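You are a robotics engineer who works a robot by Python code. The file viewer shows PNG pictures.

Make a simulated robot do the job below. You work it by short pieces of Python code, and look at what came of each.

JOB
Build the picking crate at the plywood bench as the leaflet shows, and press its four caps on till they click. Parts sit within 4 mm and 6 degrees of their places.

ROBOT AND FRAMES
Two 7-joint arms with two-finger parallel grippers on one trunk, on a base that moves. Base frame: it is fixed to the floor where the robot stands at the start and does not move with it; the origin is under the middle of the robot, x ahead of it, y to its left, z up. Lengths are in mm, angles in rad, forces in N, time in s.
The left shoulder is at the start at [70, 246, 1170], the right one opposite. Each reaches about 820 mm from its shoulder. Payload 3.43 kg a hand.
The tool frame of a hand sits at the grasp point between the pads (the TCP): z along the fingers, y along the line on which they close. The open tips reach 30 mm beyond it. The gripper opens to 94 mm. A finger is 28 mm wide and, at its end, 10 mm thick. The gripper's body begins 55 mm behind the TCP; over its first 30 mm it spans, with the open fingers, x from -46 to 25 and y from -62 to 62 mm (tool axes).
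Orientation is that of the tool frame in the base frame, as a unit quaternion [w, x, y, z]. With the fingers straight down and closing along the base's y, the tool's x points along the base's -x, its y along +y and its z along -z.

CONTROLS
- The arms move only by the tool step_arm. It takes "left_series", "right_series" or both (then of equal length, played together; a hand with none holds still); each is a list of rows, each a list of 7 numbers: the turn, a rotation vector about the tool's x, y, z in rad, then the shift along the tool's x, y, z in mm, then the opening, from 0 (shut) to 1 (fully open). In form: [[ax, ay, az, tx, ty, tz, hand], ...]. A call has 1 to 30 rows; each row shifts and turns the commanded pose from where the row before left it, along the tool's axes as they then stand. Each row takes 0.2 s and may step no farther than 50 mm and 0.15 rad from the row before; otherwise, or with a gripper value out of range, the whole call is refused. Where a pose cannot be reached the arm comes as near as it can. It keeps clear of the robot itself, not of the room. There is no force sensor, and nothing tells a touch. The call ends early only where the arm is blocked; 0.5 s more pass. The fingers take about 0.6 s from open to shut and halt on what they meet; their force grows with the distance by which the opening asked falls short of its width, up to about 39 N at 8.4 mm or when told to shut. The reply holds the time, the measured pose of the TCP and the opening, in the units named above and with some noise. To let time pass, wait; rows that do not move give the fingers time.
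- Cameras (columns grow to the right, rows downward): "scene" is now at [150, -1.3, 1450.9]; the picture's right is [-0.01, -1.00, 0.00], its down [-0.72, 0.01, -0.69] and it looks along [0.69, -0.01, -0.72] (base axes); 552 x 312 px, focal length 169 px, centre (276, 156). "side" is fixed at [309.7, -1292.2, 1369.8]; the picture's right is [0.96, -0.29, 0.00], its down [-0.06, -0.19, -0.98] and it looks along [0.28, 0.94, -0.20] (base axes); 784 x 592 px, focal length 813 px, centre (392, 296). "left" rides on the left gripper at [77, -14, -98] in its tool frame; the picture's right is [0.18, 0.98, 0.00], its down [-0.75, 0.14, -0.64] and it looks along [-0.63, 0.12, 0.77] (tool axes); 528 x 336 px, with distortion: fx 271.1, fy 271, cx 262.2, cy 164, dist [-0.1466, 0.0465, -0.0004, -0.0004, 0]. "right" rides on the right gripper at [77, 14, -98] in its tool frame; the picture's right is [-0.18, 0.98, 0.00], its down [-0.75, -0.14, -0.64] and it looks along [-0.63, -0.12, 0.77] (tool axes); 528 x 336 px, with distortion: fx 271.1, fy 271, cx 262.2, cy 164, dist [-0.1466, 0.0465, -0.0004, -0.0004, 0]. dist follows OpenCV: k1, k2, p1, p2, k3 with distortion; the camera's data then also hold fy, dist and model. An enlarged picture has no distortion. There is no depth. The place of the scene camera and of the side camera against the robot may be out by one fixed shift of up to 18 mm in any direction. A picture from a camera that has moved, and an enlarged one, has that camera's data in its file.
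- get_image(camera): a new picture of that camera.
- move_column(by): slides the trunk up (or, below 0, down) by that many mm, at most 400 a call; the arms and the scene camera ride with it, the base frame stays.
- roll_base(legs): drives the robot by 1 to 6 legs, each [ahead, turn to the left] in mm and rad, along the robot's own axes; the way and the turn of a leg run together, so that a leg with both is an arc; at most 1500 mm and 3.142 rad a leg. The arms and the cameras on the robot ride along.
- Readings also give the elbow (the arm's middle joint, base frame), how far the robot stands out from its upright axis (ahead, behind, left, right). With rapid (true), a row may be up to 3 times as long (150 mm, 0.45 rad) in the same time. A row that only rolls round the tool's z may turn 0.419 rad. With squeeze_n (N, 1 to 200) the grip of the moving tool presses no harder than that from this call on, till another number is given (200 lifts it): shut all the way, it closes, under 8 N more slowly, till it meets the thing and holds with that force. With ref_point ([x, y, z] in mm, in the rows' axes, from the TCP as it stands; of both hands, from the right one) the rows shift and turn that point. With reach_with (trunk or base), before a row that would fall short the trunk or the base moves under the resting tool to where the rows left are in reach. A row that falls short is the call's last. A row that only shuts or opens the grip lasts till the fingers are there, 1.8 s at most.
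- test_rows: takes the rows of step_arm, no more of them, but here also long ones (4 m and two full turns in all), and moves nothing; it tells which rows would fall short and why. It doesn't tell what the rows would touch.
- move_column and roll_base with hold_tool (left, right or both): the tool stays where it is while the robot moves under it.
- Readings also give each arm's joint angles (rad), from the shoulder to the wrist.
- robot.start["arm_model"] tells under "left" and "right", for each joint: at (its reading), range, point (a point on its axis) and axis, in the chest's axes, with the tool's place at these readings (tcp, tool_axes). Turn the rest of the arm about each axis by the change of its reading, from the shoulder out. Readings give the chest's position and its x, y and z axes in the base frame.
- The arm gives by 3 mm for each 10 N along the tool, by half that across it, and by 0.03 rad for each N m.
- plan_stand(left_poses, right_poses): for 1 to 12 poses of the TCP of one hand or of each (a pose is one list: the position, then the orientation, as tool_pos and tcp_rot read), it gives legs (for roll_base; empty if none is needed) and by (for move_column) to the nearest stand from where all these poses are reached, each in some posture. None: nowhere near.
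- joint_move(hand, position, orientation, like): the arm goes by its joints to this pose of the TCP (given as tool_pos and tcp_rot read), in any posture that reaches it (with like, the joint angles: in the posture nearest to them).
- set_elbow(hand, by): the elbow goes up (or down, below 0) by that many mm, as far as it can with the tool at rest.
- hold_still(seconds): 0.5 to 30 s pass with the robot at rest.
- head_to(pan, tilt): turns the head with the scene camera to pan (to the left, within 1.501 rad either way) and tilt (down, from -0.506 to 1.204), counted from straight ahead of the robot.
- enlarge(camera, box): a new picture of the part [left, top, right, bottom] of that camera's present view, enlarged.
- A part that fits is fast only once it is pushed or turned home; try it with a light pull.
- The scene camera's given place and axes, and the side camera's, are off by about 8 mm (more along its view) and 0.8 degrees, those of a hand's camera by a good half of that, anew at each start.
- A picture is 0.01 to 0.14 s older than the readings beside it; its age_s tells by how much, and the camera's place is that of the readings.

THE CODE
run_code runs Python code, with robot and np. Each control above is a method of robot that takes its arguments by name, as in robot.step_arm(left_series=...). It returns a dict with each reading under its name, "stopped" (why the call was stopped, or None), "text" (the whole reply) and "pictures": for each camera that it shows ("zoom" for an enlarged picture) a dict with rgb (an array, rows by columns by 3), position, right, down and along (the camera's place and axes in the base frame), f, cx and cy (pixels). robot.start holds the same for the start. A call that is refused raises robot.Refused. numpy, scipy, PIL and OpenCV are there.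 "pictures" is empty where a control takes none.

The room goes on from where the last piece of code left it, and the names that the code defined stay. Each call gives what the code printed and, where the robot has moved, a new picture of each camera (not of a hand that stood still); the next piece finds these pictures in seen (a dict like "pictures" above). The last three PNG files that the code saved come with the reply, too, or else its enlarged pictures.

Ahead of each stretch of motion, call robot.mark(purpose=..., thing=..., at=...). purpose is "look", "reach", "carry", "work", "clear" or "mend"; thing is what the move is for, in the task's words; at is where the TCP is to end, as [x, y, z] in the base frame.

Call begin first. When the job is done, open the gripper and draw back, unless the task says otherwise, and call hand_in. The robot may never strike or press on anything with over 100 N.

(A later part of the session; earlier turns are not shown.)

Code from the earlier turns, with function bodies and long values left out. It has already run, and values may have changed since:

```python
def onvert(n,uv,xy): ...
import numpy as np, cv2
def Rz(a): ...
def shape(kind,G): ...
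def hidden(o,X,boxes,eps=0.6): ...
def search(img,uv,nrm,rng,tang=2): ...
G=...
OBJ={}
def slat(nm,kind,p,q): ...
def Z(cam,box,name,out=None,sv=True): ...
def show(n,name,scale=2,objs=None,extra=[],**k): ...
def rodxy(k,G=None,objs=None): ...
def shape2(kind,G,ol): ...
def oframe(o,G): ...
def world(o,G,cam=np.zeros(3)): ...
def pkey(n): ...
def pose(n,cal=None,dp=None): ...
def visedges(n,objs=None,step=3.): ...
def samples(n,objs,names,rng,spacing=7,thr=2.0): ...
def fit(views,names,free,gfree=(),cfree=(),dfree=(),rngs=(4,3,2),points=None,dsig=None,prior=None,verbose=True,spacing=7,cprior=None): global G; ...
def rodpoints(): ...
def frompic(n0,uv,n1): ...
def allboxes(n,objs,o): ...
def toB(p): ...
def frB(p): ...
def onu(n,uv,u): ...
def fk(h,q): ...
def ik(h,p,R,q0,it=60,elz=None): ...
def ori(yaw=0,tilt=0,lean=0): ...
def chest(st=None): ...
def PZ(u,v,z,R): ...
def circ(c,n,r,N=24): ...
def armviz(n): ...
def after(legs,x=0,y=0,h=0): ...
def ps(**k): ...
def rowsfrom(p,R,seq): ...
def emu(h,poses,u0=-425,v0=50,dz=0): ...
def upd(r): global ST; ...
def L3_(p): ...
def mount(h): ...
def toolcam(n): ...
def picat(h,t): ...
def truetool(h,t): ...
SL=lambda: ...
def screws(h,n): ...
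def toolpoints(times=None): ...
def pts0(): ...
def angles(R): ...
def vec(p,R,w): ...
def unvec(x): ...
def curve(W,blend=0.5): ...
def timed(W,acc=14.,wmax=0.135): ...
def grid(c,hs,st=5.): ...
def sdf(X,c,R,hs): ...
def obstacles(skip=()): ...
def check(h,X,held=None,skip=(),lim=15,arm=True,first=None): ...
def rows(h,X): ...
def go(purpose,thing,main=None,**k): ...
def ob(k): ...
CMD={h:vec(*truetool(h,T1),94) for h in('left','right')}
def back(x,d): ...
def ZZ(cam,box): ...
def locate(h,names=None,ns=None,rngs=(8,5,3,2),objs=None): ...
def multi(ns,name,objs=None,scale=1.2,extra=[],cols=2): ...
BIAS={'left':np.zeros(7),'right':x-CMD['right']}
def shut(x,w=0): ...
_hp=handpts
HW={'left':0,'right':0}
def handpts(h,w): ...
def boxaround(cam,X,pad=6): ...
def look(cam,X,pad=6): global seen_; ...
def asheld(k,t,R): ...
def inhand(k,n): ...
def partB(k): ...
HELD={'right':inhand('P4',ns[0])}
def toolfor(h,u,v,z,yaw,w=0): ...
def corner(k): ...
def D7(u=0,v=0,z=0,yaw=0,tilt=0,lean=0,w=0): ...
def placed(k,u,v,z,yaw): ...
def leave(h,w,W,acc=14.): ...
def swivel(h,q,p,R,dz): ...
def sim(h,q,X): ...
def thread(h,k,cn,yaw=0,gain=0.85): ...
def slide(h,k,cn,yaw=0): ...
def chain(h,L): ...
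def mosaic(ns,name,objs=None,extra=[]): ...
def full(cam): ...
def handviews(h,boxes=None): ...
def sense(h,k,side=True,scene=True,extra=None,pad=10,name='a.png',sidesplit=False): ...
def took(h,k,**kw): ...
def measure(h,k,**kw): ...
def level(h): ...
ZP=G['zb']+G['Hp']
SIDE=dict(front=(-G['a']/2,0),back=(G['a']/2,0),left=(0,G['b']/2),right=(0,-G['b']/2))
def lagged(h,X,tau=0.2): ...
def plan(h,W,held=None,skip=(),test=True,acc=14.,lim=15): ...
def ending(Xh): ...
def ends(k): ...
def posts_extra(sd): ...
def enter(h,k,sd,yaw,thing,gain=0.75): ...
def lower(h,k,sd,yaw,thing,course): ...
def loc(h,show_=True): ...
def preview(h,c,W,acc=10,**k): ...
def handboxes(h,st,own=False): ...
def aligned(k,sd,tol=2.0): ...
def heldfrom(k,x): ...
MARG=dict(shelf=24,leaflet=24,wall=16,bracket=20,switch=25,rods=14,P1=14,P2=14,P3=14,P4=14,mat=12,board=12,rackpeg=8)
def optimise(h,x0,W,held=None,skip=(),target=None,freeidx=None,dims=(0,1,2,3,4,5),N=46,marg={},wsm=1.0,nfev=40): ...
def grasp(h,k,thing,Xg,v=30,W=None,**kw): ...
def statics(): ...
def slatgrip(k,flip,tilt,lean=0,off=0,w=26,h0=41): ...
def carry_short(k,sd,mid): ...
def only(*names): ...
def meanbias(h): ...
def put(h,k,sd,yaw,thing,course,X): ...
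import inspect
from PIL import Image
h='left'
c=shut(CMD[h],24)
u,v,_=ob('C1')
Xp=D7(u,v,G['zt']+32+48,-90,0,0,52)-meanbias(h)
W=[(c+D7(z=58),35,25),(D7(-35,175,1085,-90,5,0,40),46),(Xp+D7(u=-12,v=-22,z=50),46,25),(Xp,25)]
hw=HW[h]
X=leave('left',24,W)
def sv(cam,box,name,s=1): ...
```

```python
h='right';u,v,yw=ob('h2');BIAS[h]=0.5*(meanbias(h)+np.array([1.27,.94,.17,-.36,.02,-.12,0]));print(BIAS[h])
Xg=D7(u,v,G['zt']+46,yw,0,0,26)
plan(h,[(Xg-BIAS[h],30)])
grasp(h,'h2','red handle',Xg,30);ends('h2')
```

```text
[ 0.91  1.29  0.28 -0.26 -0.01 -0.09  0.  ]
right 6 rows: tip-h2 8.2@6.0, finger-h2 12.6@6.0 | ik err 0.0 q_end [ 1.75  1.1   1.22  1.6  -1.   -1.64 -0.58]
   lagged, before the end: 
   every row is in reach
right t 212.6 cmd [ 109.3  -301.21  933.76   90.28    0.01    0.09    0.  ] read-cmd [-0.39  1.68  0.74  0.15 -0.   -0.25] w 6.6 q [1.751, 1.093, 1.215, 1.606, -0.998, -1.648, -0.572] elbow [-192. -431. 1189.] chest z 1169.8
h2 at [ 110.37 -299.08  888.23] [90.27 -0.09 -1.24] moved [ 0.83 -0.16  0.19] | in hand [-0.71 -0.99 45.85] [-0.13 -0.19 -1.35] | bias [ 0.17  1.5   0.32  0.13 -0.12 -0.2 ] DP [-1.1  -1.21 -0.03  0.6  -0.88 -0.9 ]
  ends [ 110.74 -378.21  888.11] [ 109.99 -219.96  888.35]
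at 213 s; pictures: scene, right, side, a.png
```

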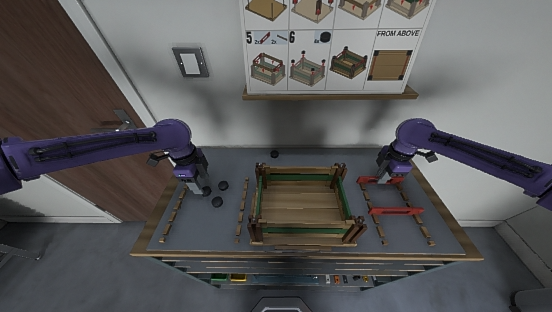

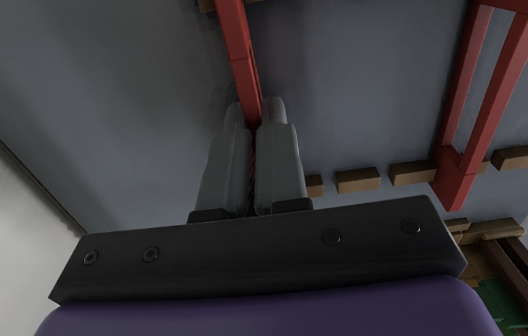

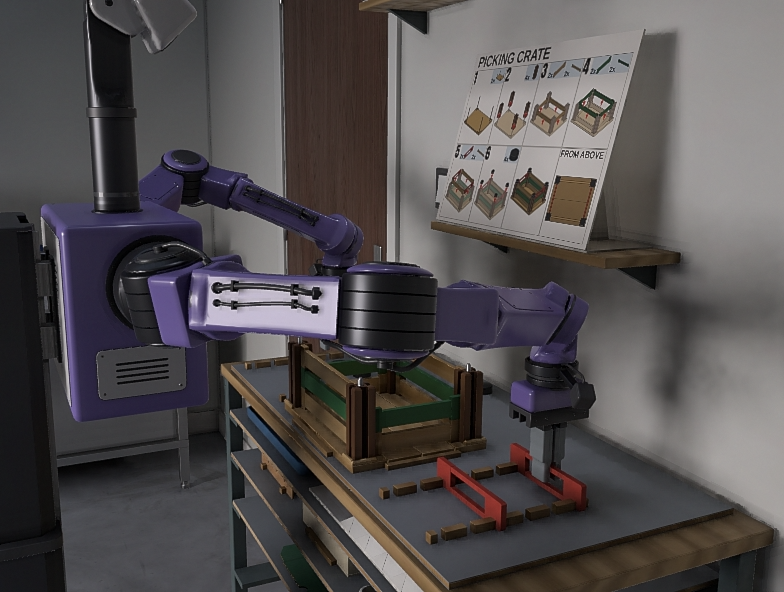

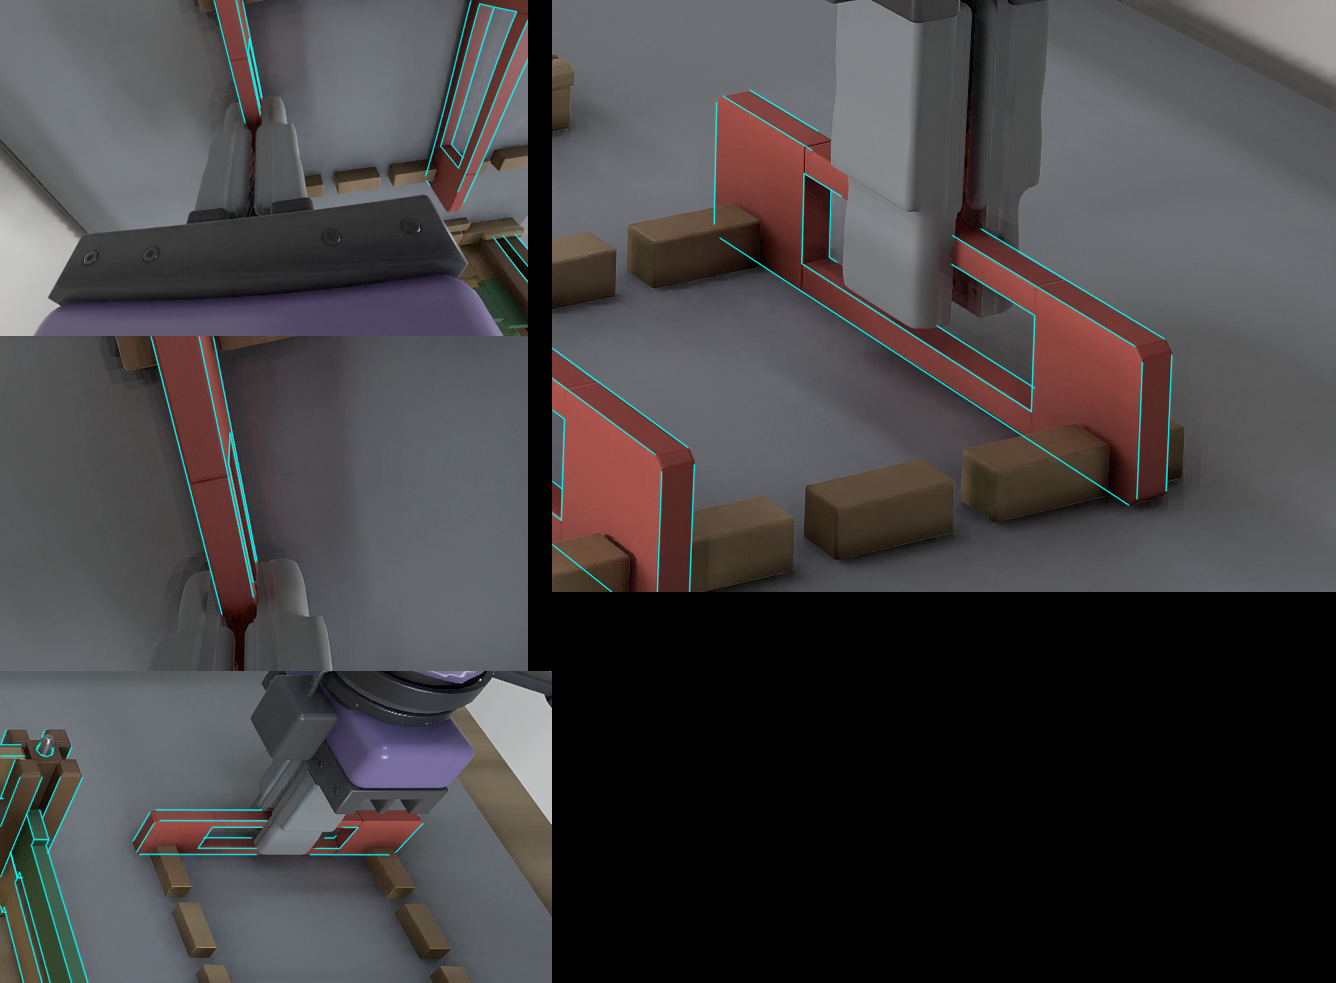

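```python
def level(h):
    """the pads fix a slat's roll: take that out of the estimate"""
    k,t,R=HELD[h];pz=32.7 if k=='handle' else 18;cpt=t+R@[0,0,pz];x=R[:,0];y=np.array([0,np.sign(R[1,1]),0.]);y=y-x*(x@y);y/=np.linalg.norm(y);R2=np.stack([x,y,np.cross(x,y)],1)
    HELD[h]=(k,cpt-R2@[0,0,pz],R2)
level('right');print(HELD['right'][1])
X=carry_short('h2','left',(40,-265,62));print(X.round(0));print(check('right',X[:-4],HELD['right'],['h2'],30))
```

```text
[-0.71 -0.22 45.86]
right 21 rows: held-rackpeg -4.5@0.0, held-mat -0.4@0.0, held-P1 4.5@21.0, held-P3 4.7@21.0, held-rods 5.0@20.7, held-L3 7.4@21.0, held-L2 8.1@21.0, tip-mat 15.7@0.0 | ik err 0.1 q_end [ 2.22  0.05  1.14  1.58 -0.45 -1.49  1.71]
   lagged, before the end: held-rackpeg -4.5@0.0, held-mat -0.4@0.0, held-rods 15.2@10.3, tip-mat 15.7@0.0
   every row is in reach
every row is in reach
[[ 109. -301.  940.   90.    0.    0.    0.]
 [ 109. -301.  957.   90.    0.    0.    0.]
 [ 109. -301.  984.   90.    0.    0.    0.]
 [ 105. -299. 1011.   88.    0.    0.    0.]
 [  95. -294. 1025.   85.    0.    0.    0.]
 [  82. -287. 1041.   79.    0.    0.    0.]
 [  67. -277. 1058.   73.    0.    0.    0.]
 [  54. -254. 1071.   66.   -0.    0.    0.]
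 [  44. -221. 1079.   58.   -0.    0.    0.]
 [  35. -183. 1084.   50.   -0.    0.    0.]
 [  28. -140. 1087.   43.   -0.    0.    0.]
 [  22.  -95. 1088.   35.   -0.    0.    0.]
 [  18.  -50. 1088.   28.   -0.    0.    0.]
 [  13.   -6. 1088.   21.   -0.    0.    0.]
 [   8.   39. 1087.   14.   -0.    0.    0.]
 [   4.   77. 1087.    8.   -0.    0.    0.]
 [   1.  104. 1087.    4.   -0.    0.    0.]
 [  -0.  121. 1085.    1.   -0.    0.    0.]
 [  -1.  127. 1074.    0.   -0.    0.    0.]
 [  -1.  127. 1065.    0.   -0.    0.    0.]
 [  -1.  127. 1060.    0.   -0.    0.    0.]]
held-rackpeg -4.5@0.0, held-mat -0.4@0.0, tip-mat 15.7@0.0, held-rods 17.4@9.7, wrist-shelf 22.8@3.0, held-P4 25.4@9.0, held-L2 29.7@10.0 | ik err 0.1 q_end [ 2.26  0.14  1.16  1.62 -0.42 -1.56  1.65]
at 213 s; pictures: scene, side
```

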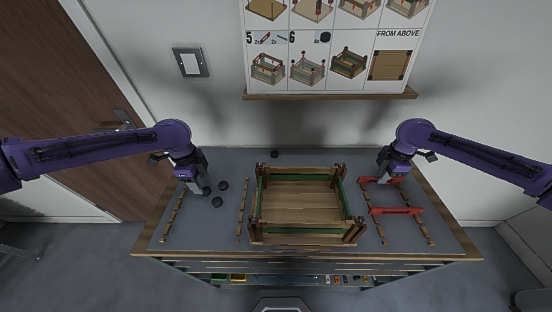

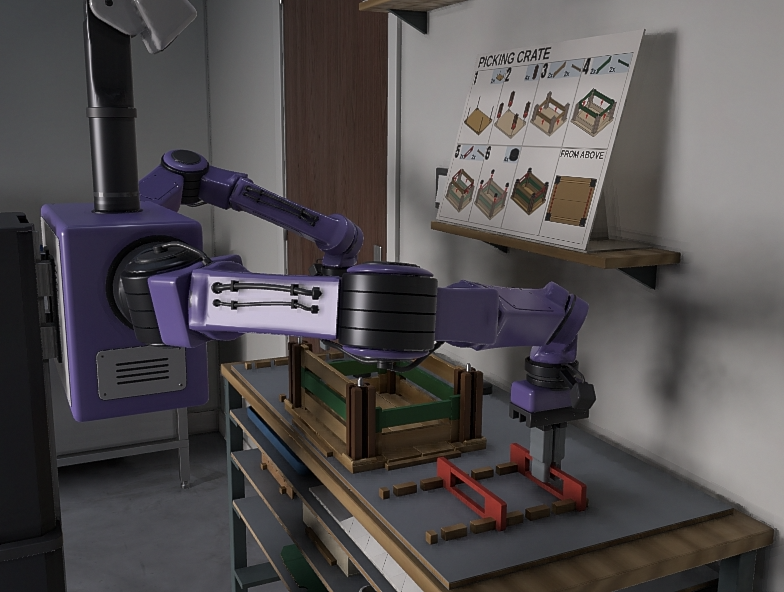

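```python
c0=CMD['right'];Xh=toolfor('right',*SIDE['left'],ZP+5,0)-meanbias('right')
W=[(c0+D7(z=75),35,25),(np.r_[35,-262,Xh[2]+44,60,0,0,0],46)]+ending(Xh)
X=plan('right',W,held=HELD['right'],skip=['h2'],acc=11,lim=24)
put('right','h2','left',0,'red handle',2,X)
```

```text
right 21 rows: held-rackpeg -4.5@0.0, held-mat -0.4@0.0, held-P1 4.5@21.0, held-P3 4.7@21.0, held-rods 5.0@20.7, held-L3 7.4@21.0, held-L2 8.1@21.0, tip-mat 15.7@0.0, wrist-shelf 22.8@3.0 | ik err 0.1 q_end [ 2.22  0.05  1.13  1.58 -0.45 -1.49  1.71]
   lagged, before the end: held-rackpeg -4.5@0.0, held-mat -0.4@0.0, tip-mat 15.7@0.0, held-rods 17.7@19.0
   every row is in reach
right t 217.4 cmd [  -1.02  126.68 1059.67    0.23   -0.13    0.09    0.  ] read-cmd [ 1.24  2.56  0.83  0.15 -0.13  0.24] w 6.5 q [2.22, 0.045, 1.136, 1.571, -0.445, -1.497, 1.71] elbow [-114. -177. 1339.] chest z 1170.1
h2 at [   0.1   128.5  1013.89] [ 0.51  0.21 -0.01] moved [-0.24  0.21 -0.52] | in hand [-0.51  0.16 45.76] [0.14 0.05 0.25] | bias [ 0.73  1.85 -0.02  0.14 -0.03  0.17] DP [-0.23  1.47  0.46 -1.59  0.48 -0.56]
  ends [ -79.02  127.8  1014.17] [  79.22  129.2  1013.61]
  worst end off by 1.12
right t 218.9 cmd [  -1.23  126.3  1045.96   -0.17    0.04    0.09    0.  ] read-cmd [ 0.75  1.63 -0.16 -0.14 -0.29  0.24] w 6.5 q [2.204, 0.04, 1.115, 1.581, -0.471, -1.459, 1.709] elbow [-111. -174. 1333.] chest z 1170.1
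h2 at [  0.99 128.   999.63] [-0.07  0.18 -0.01] moved [ 1.28  0.3  -0.62] | in hand [-0.74  0.18 45.79] [0.12 0.01 0.31] | bias [ 1.62  1.78 -0.54 -0.02 -0.21  0.23] DP [ 0.39  0.52  0.59 -0.49  1.27 -0.33]
  ends [-78.14 128.1  999.89] [ 80.11 127.9  999.38]
 | ik err 0.0 q_end [ 2.17  0.04  1.09  1.62 -0.54 -1.38  1.71] every row is in reach
right t 220.1 cmd [  -1.8   126.3  1018.31   -0.17    0.04    0.09    0.  ] read-cmd [ 2.59  2.76  1.99 -0.14 -0.4   0.23] w 6.5 q [2.159, 0.03, 1.096, 1.595, -0.536, -1.405, 1.712] elbow [-106. -168. 1318.] chest z 1169.3
h2 at [  0.33 128.41 972.9 ] [-0.07  0.2   0.07] moved [ 0.01  0.15 -0.67] | in hand [-0.83  0.17 45.85] [0.09 0.03 0.34] | bias [ 1.44  2.16  0.44  0.02 -0.2   0.18] DP [ 0.22  0.31  1.02 -0.53 -0.02 -1.21]
  ends [-78.79 128.51 973.17] [ 79.46 128.32 972.62]
  should be at 972.8
at 220 s; pictures: scene, right, side, b.png
```

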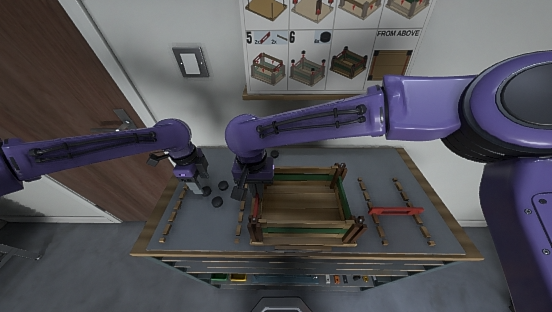

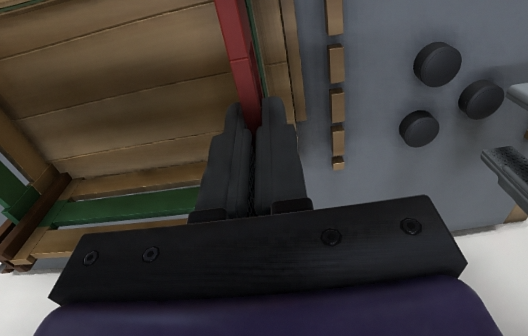

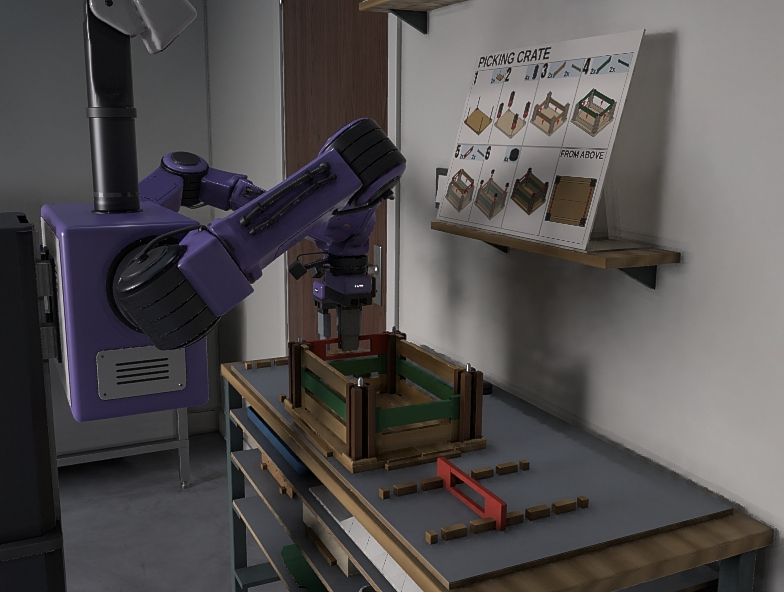

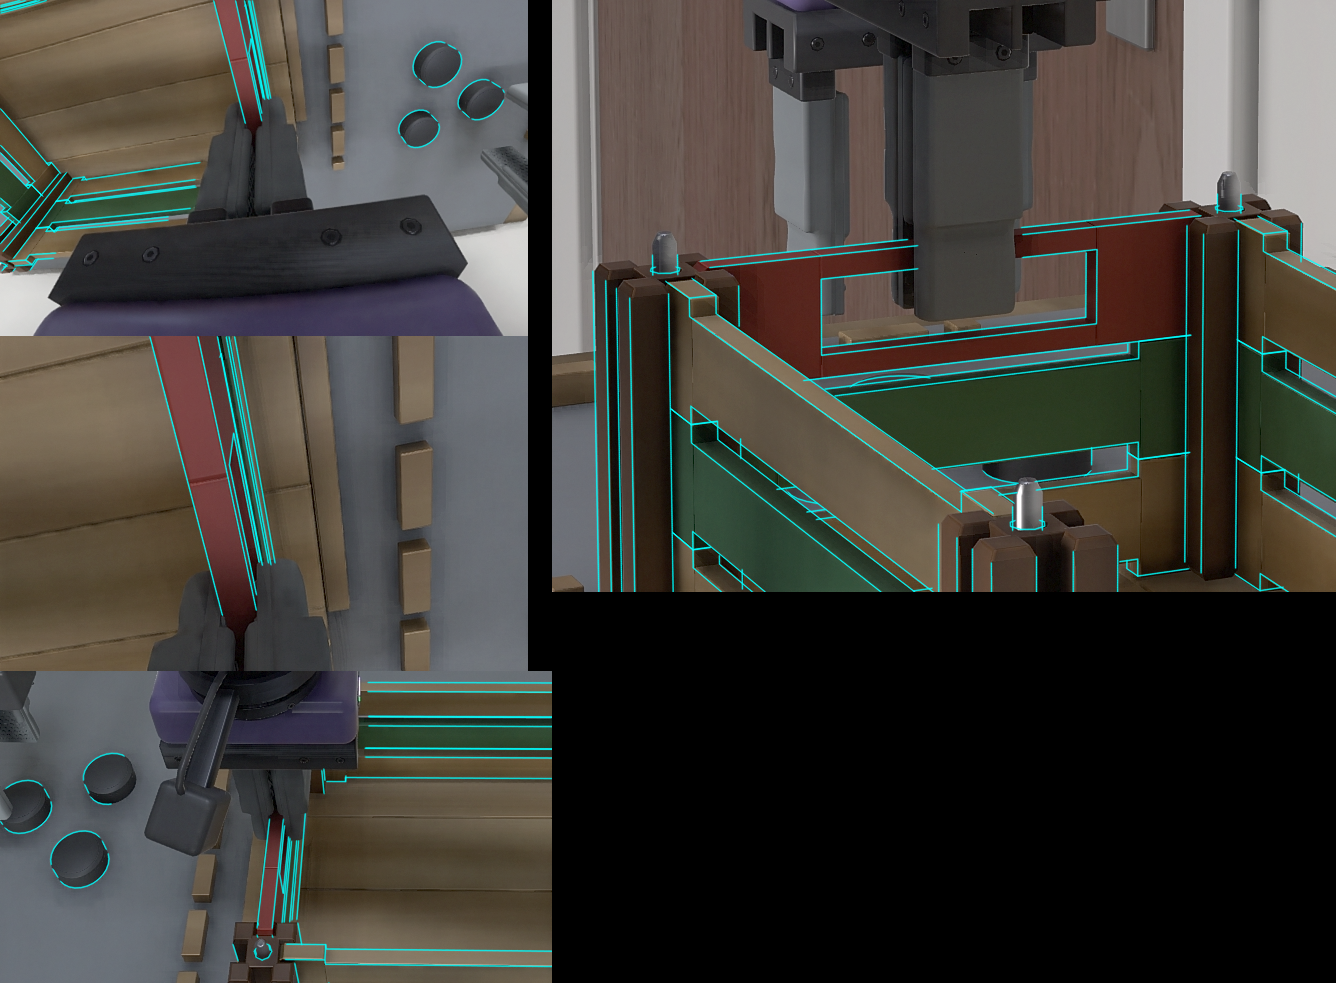

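```python
placed('h2',*SIDE['left'],G['zb']+2*G['He'],0)
h='right';c=shut(CMD[h],24)
X=leave(h,24,[(c+D7(z=52),35)]);go('clear','red handle',right=X)
u,v,yw=ob('h1');BIAS[h]=np.array([0.5,1.0,0.3,0.0,-0.1,-0.15,0]);print(meanbias(h))
Xg=D7(u,v,G['zt']+46,yw,0,0,26)
W=[(D7(-5,-235,1085,72,0,0,26),46),(Xg-BIAS[h]+D7(z=48),46,28)]
X=plan(h,W+[(Xg-BIAS[h],25)],acc=10,lim=28)
```

```text
right 5 rows: tip-h2 6.3@1.7, finger-h2 11.3@0.0 | ik err 0.1 q_end [ 2.24  0.06  1.15  1.58 -0.43 -1.51  1.72]
   every row is in reach
right t 222.8 cmd [  -1.8   126.3  1070.31   -0.17    0.04    0.09   24.  ] read-cmd [ 1.14  0.45 -0.71 -0.14 -0.4   0.23] w 24.0 q [2.234, 0.056, 1.147, 1.566, -0.424, -1.524, 1.723] elbow [-115. -176. 1340.] chest z 1170.7
[ 0.91  1.8   0.18 -0.03 -0.11  0.06  0.  ]
right 19 rows: tip-h1 8.7@19.0, finger-h1 12.9@19.0, tip-mat 15.6@19.0 | ik err 0.0 q_end [ 1.93  1.48  1.06  2.11 -1.11 -1.7  -0.41]
   lagged, before the end: tip-h1 26.7@17.0
   every row is in reach
at 223 s; pictures: scene, right, side
```

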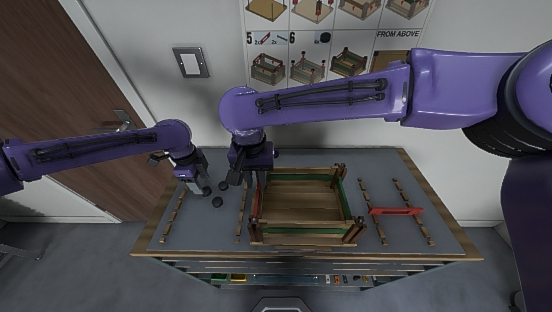

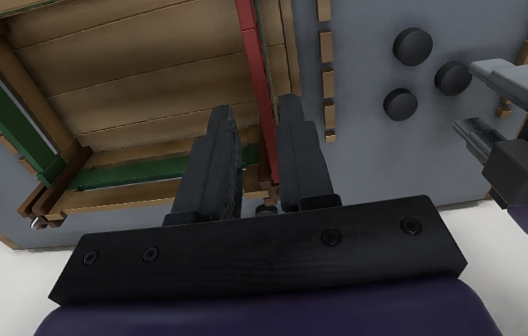

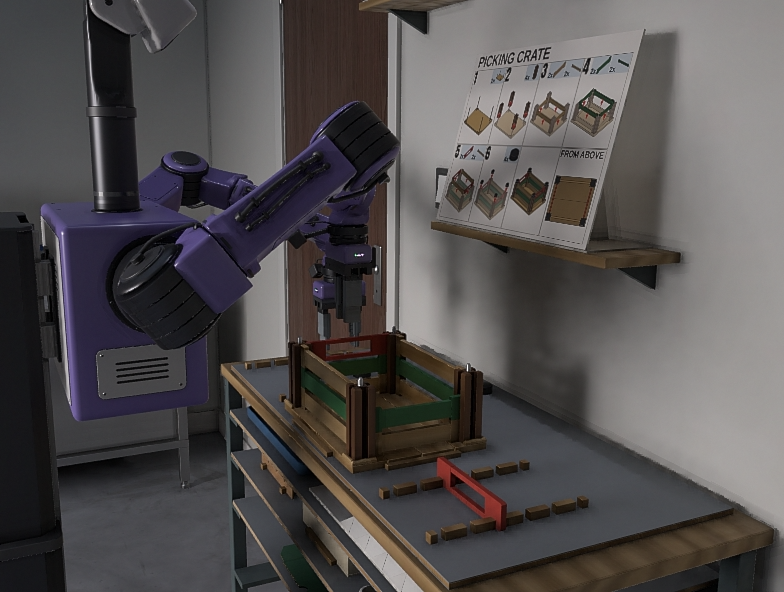

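```python
grasp('right','h1','red handle',Xg,25,W);ends('h1')
X=carry_short('h1','right',(-15,-262,55));print(X.round(0));print(check('right',X[:-4],HELD['right'],['h1'],30))
```

```text
right t 228.1 cmd [ -10.4  -300.87  933.74   90.01    0.1     0.15    0.  ] read-cmd [ 0.58  0.84  1.26 -0.31  0.05  0.02] w 7.1 q [1.967, 1.471, 1.019, 2.11, -1.103, -1.693, -0.401] elbow [-296. -475. 1176.] chest z 1170.4
h1 at [ -10.2  -300.65  888.73] [89.8  -0.14 -1.46] moved [-0.78  0.31  0.69] | in hand [ 1.55 -0.8  46.45] [ 0.02  0.05 -1.15] | bias [-0.85  1.62  1.44 -0.23  0.09  0.16] DP [-0.14 -0.15  0.21 -0.05 -0.34 -0.05]
  ends [ -10.48 -379.77  888.54] [  -9.92 -221.53  888.92]
right 20 rows: held-rackpeg -4.1@0.0, held-mat -0.8@0.0, held-P2 4.4@20.0, held-P4 4.6@20.0, held-rods 5.0@19.7, held-L3 9.4@20.0, held-L2 9.9@20.0, tip-mat 15.6@0.0 | ik err 0.1 q_end [ 2.27  0.92  1.04  2.09 -0.66 -1.72  1.57]
   lagged, before the end: held-rackpeg -4.1@0.0, held-mat -0.8@0.0, tip-mat 15.6@0.0, held-rods 17.2@18.0
   every row is in reach
every row is in reach
[[ -10. -301.  940.   90.    0.    0.    0.]
 [ -10. -301.  957.   90.    0.    0.    0.]
 [ -10. -301.  985.   90.    0.    0.    0.]
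 [ -11. -299. 1010.   88.    0.    0.    0.]
 [ -11. -294. 1023.   84.    0.    0.    0.]
 [ -12. -288. 1036.   78.    0.    0.    0.]
 [ -13. -280. 1053.   71.    0.    0.    0.]
 [ -13. -269. 1067.   63.    0.    0.    0.]
 [ -13. -256. 1077.   56.    0.    0.    0.]
 [ -12. -241. 1083.   48.    0.   -0.    0.]
 [ -10. -225. 1087.   40.    0.   -0.    0.]
 [  -8. -208. 1089.   33.    0.   -0.    0.]
 [  -6. -189. 1089.   25.    0.   -0.    0.]
 [  -4. -171. 1088.   17.    0.   -0.    0.]
 [  -2. -154. 1088.   10.    0.   -0.    0.]
 [  -0. -142. 1087.    5.    0.   -0.    0.]
 [   1. -134. 1086.    2.    0.   -0.    0.]
 [   1. -130. 1074.    0.    0.   -0.    0.]
 [   1. -130. 1066.    0.    0.   -0.    0.]
 [   1. -130. 1060.    0.    0.   -0.    0.]]
held-rackpeg -4.1@0.0, held-mat -0.8@0.0, tip-mat 15.6@0.0, held-rods 23.0@16.0 | ik err 0.1 q_end [ 2.32  0.96  1.07  2.07 -0.58 -1.81  1.49]
at 228 s; pictures: scene, right, side, a.png
```

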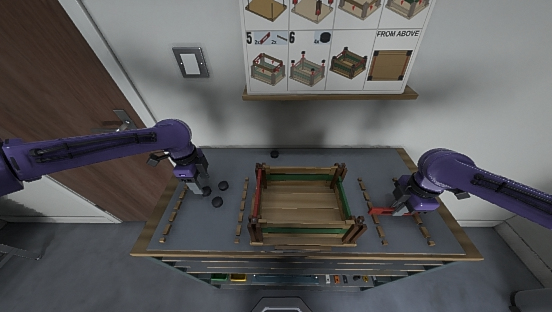

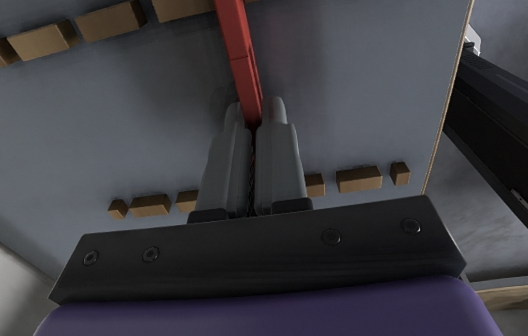

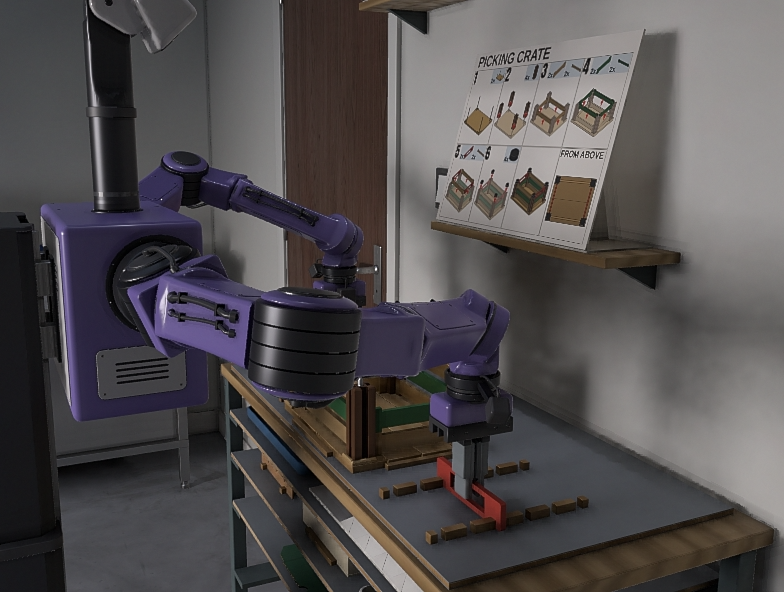

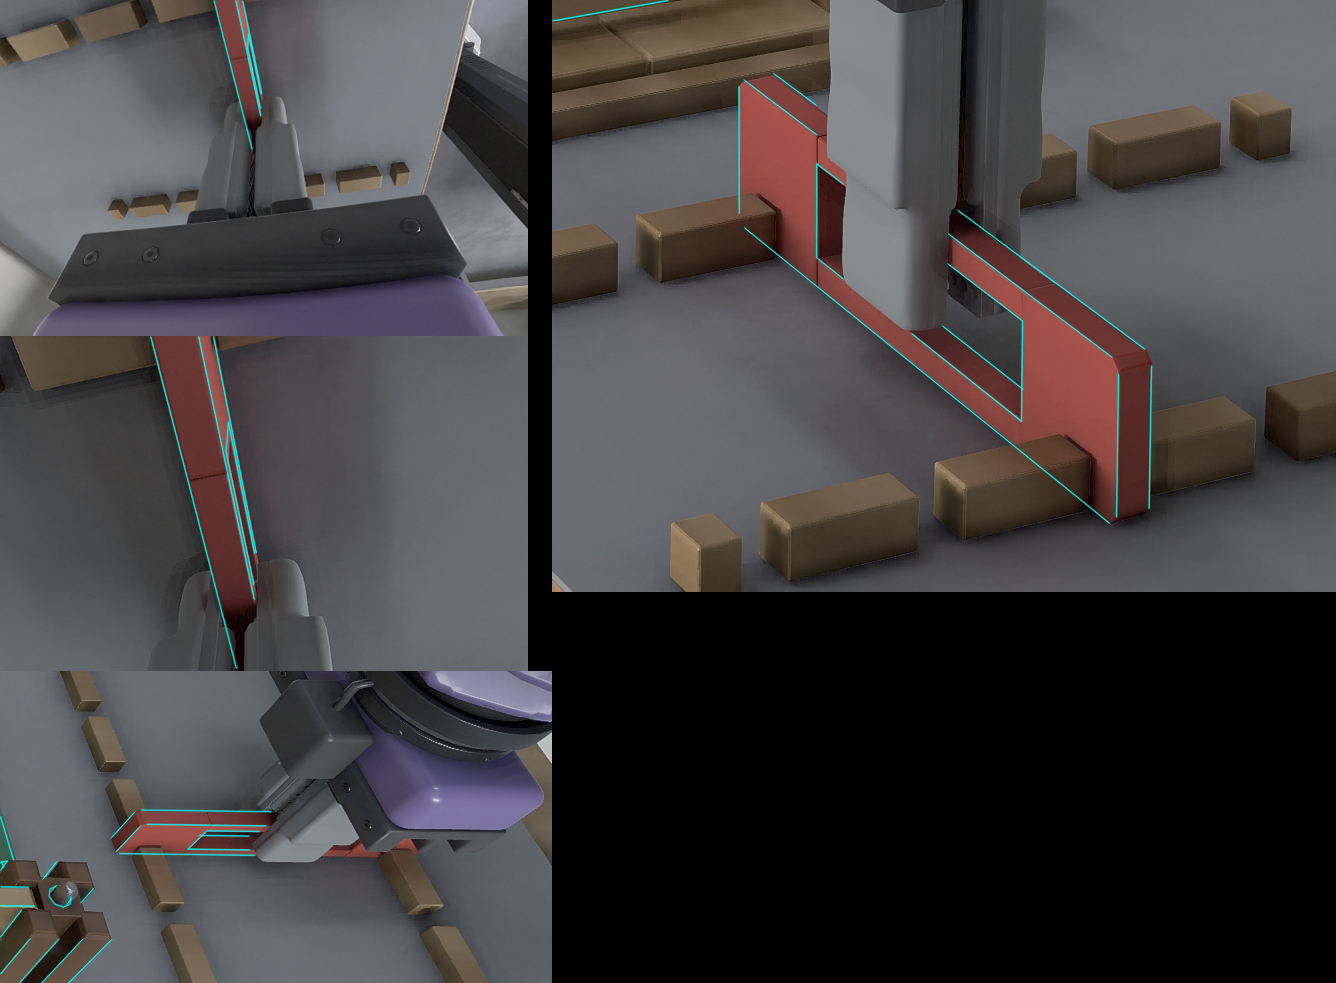

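```python
put('right','h1','right',0,'red handle',2,X)
```

```text
right t 232.7 cmd [   0.99 -129.69 1060.18    0.05    0.12   -0.08    0.  ] read-cmd [ 2.65  0.11  1.32 -0.24 -0.22 -0.15] w 7.1 q [2.248, 0.922, 1.075, 2.073, -0.658, -1.737, 1.583] elbow [-189. -406. 1281.] chest z 1169.9
h1 at [   3.05 -128.47 1014.51] [-0.11  0.31 -0.32] moved [ 2.11  0.24 -0.1 ] | in hand [ 0.12 -0.56 46.77] [ 0.04  0.33 -0.59] | bias [ 2.17  1.56  1.1  -0.21 -0.11 -0.19] DP [ 0.17  0.58 -0.08 -0.51 -0.03 -0.37]
  ends [ -76.07 -128.32 1014.94] [  82.17 -128.62 1014.08]
  worst end off by 3.1
at 233 s; pictures: scene, right, side, c.png
```

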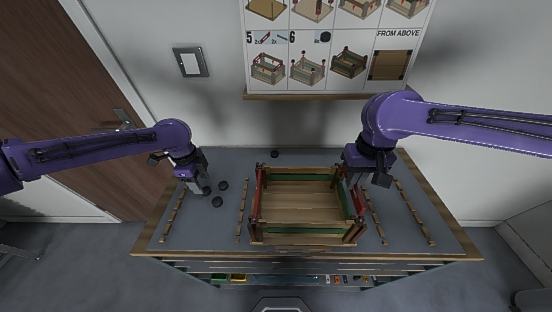

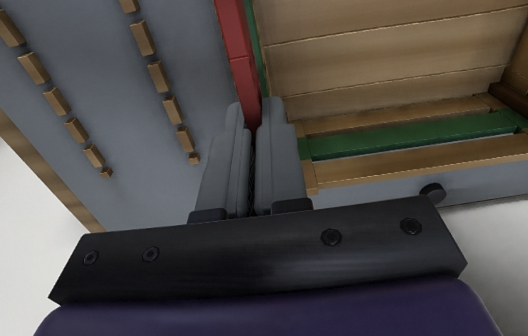

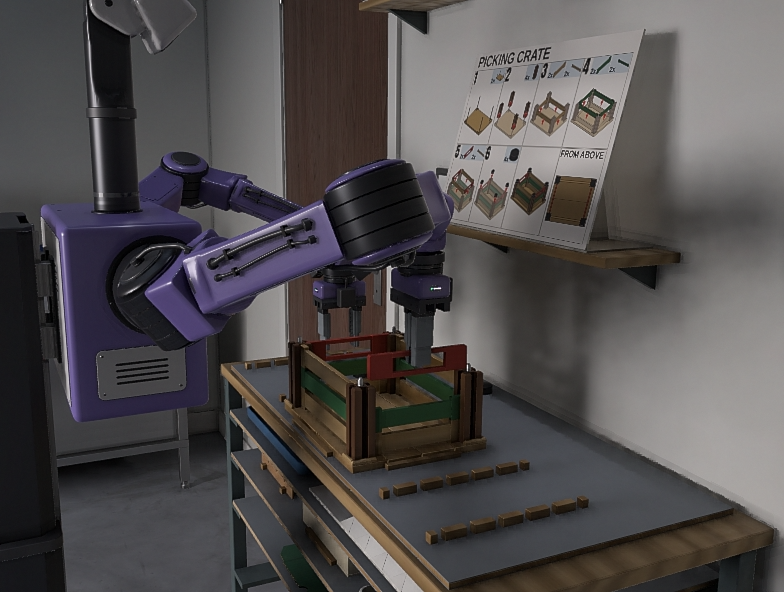

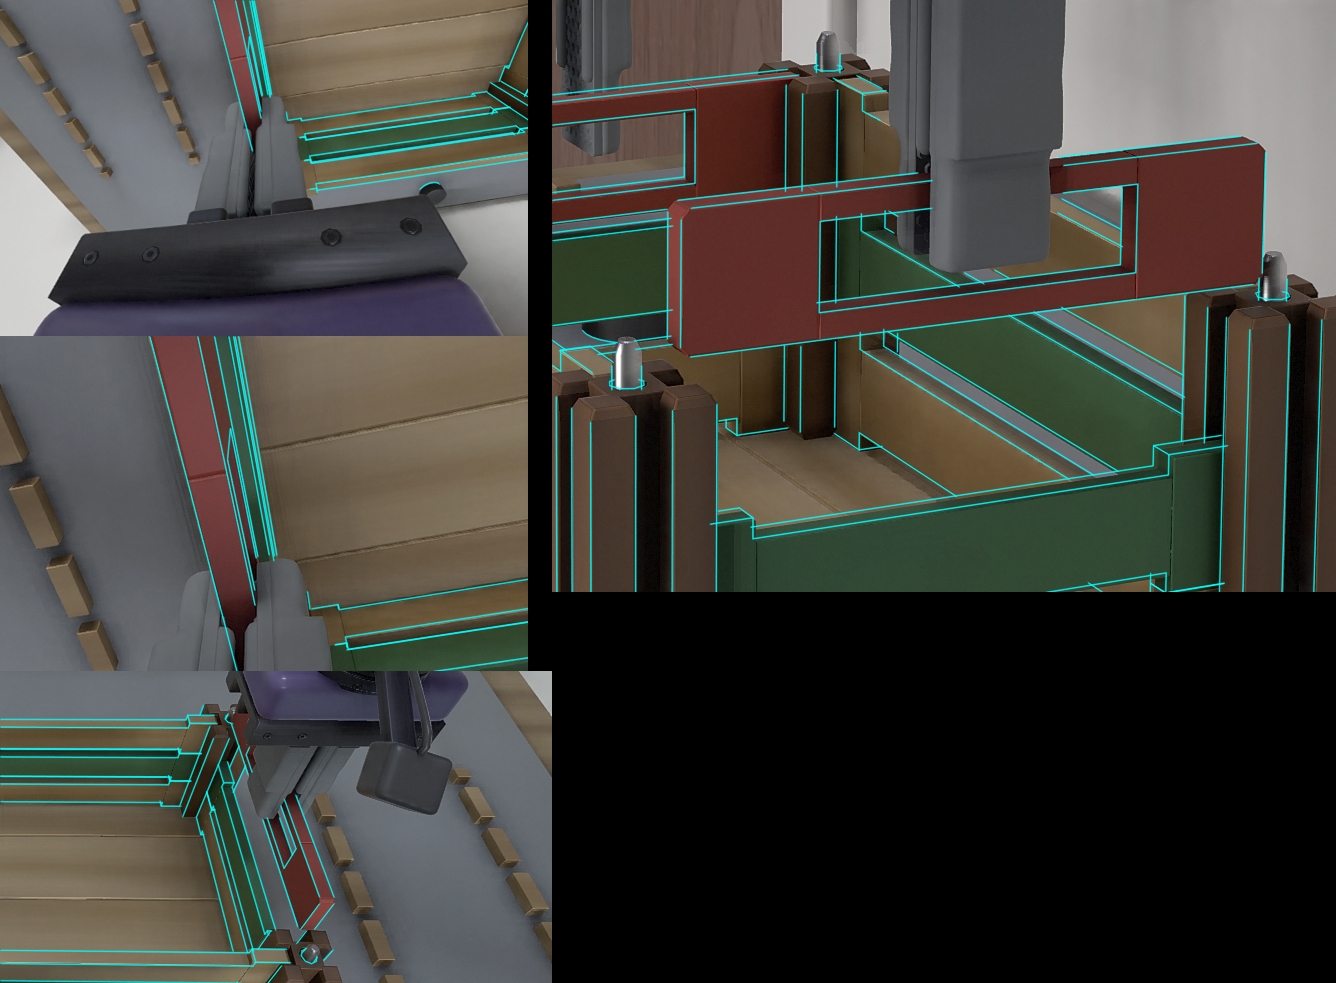

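```python
if enter('right','h1','right',0,'red handle',0.9):
    lower('right','h1','right',0,'red handle',2);only('b.png')
```

```text
right t 233.9 cmd [  -1.99 -129.44 1045.85    0.15    0.4    -0.08    0.  ] read-cmd [ 1.33  1.6   0.25 -0.35 -0.03 -0.24] w 7.1 q [2.232, 0.934, 1.058, 2.108, -0.714, -1.695, 1.587] elbow [-185. -405. 1276.] chest z 1169.9
h1 at [  -0.54 -128.3  1000.12] [-0.12 -0.16 -0.11] moved [ 0.17 -0.54  0.63] | in hand [-0.49 -0.41 46.65] [ 0.13  0.33 -0.46] | bias [ 0.56  1.27  0.92 -0.4   0.1  -0.27] DP [ 0.4   0.18 -0.74  0.28  0.79 -0.5 ]
  ends [ -79.66 -128.13  999.9 ] [  78.58 -128.47 1000.35]
 | ik err 0.0 q_end [ 2.17  0.94  1.04  2.13 -0.81 -1.64  1.57] every row is in reach
right t 235.0 cmd [  -1.65 -129.32 1017.71    0.15    0.4    -0.08    0.  ] read-cmd [ 0.58  1.44  0.79 -0.35 -0.03 -0.24] w 7.1 q [2.155, 0.942, 1.058, 2.124, -0.808, -1.644, 1.585] elbow [-181. -407. 1263.] chest z 1170.5
h1 at [  -0.76 -128.23  972.62] [-0.14 -0.15 -0.15] moved [-0.59 -0.55  0.83] | in hand [-0.53 -0.46 46.68] [ 0.08  0.29 -0.47] | bias [ 0.01  1.28  1.58 -0.38  0.04 -0.24] DP [-0.14  0.68 -0.44 -0.44  0.39  0.24]
  ends [ -79.88 -128.04  972.41] [  78.36 -128.43  972.83]
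  should be at 972.8
at 235 s; pictures: scene, right, side, b.png
```

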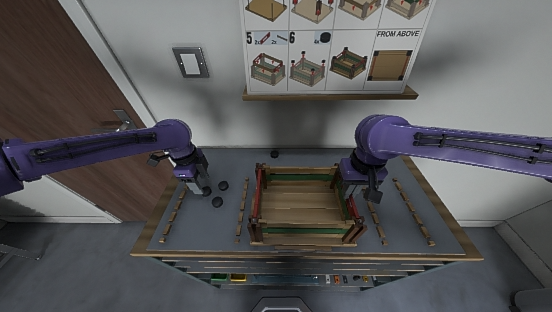

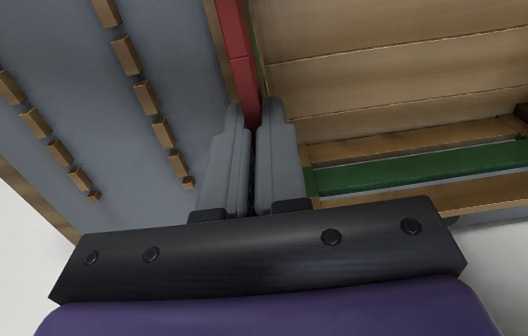

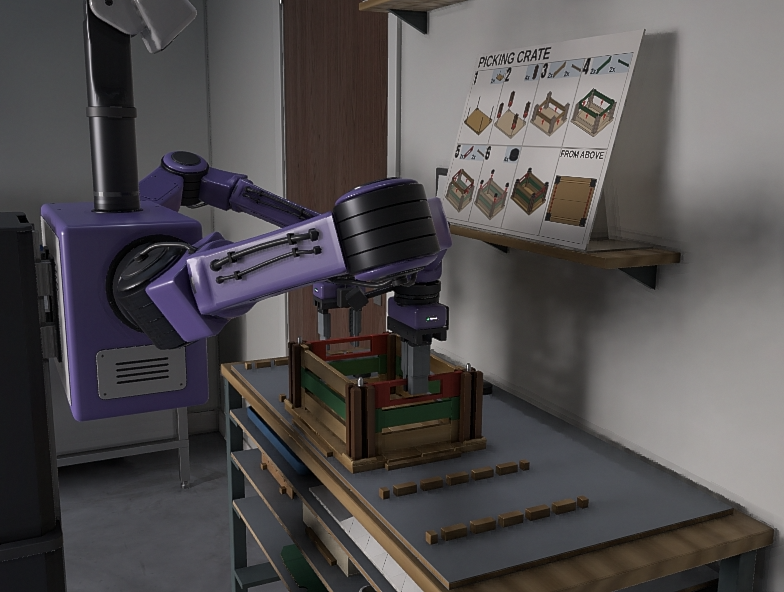

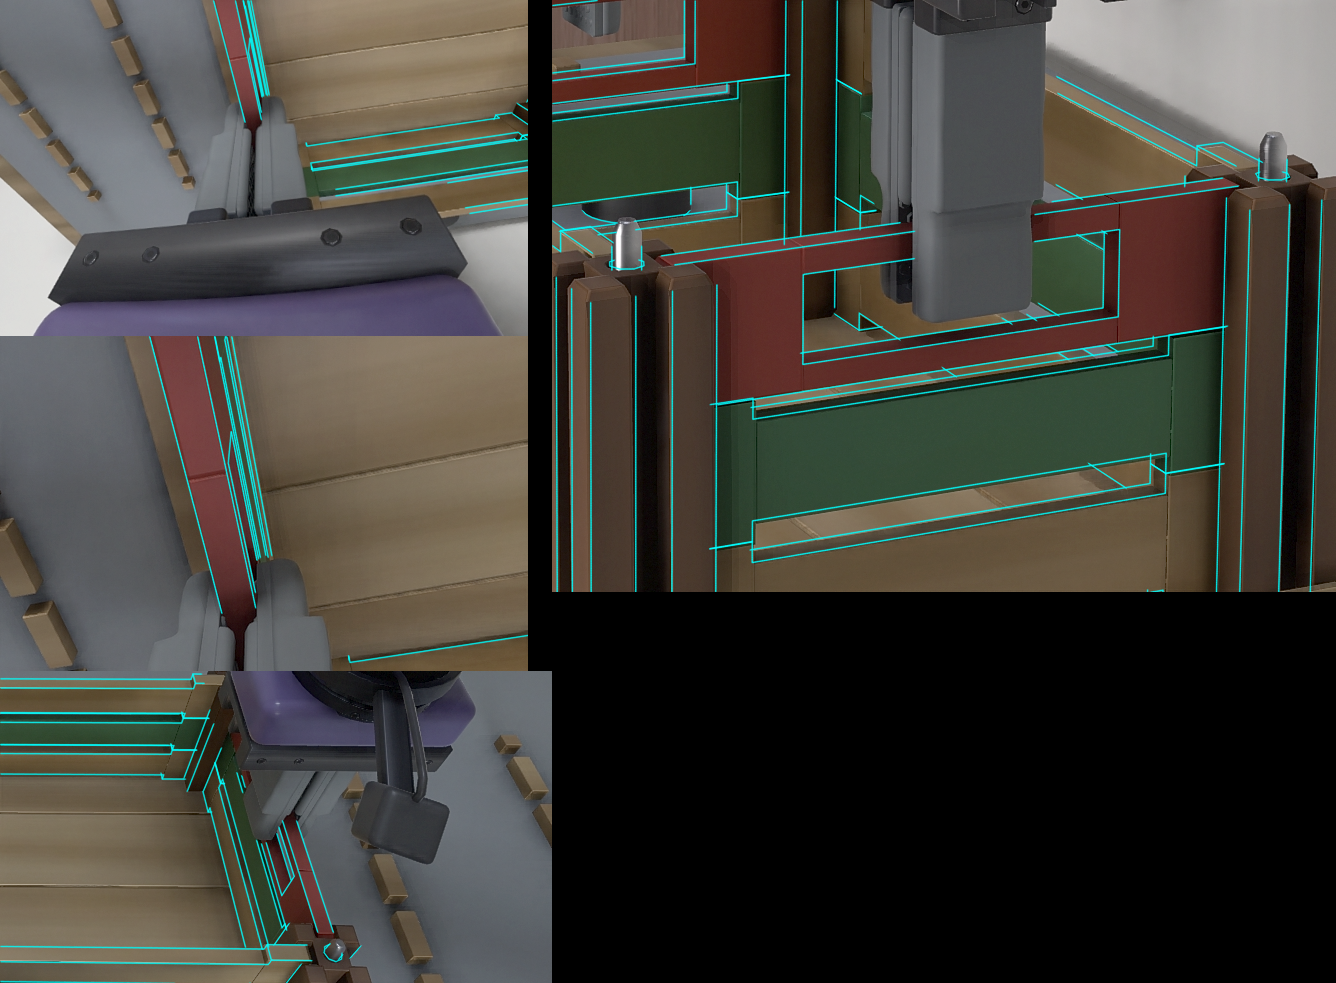

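```python
placed('h1',*SIDE['right'],G['zb']+2*G['He'],0)
B=obstacles()
for k,L in B.items():
    if k in('shelf','wall','rods','switch','bracket','leaflet','mat','C4') or k not in OBJ: print(k,len(L),[ (np.round(toB(b[0]),0) if len(b[0])==3 else b[0],np.round(b[2] if np.ndim(b[2])==1 else b[1],1)) for b in L][:4])
print(MARG);print({h:[np.round(j['range'],2) for j in robot.start['arm_model'][h]['joints']] for h in('left','right')} if 'joints' in robot.start['arm_model']['left'] else robot.start['arm_model']['left'].keys())
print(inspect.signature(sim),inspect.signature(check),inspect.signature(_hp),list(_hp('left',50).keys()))
for h in('left','right'):
    for k,(P,r) in _hp(h,50).items(): print(h,k,P.min(0).round(0),P.max(0).round(0),r)
```

```text
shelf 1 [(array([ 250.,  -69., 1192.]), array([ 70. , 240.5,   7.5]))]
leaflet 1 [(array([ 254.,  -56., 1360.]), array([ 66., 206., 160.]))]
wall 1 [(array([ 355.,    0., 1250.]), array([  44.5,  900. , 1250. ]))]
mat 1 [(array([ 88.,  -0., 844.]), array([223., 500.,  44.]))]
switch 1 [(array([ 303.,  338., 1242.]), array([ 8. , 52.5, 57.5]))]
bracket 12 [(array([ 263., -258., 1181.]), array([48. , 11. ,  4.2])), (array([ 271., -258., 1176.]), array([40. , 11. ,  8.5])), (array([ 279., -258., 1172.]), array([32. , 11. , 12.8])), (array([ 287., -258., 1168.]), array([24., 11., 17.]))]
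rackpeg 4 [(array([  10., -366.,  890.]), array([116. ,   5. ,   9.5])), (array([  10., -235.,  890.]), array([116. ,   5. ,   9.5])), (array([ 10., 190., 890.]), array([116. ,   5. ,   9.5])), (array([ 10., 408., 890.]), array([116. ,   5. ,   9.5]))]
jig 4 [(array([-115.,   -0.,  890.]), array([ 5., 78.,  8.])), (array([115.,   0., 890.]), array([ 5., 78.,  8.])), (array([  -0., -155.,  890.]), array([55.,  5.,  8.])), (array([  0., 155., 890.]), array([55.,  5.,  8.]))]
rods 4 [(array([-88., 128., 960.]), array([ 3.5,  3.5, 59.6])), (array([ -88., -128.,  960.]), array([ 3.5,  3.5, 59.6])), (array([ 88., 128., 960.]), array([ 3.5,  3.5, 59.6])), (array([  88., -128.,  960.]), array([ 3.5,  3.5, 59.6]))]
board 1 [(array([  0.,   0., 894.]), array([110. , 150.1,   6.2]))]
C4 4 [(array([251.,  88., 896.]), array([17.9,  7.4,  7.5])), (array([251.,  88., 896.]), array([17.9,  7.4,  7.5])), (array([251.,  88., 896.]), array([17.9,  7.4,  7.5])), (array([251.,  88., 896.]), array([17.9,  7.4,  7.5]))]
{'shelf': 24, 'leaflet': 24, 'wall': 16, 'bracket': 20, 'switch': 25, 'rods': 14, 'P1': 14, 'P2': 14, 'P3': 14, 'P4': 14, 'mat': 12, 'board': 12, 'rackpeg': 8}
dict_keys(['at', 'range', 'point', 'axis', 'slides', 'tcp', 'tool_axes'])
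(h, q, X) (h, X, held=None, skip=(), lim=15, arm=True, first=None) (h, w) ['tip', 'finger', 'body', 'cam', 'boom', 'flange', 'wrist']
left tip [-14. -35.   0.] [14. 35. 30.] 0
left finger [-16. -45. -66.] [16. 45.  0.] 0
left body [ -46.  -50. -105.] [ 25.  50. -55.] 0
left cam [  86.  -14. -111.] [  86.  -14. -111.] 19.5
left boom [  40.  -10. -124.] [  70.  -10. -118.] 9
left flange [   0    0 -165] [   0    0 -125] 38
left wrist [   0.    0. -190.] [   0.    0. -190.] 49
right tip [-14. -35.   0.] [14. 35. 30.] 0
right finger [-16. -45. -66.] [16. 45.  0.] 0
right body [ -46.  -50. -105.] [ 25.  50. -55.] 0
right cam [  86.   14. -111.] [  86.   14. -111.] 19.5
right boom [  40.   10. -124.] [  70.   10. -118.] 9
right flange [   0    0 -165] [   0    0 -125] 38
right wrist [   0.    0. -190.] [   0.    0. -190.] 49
at 235 s; pictures: none, as the robot has not moved
```

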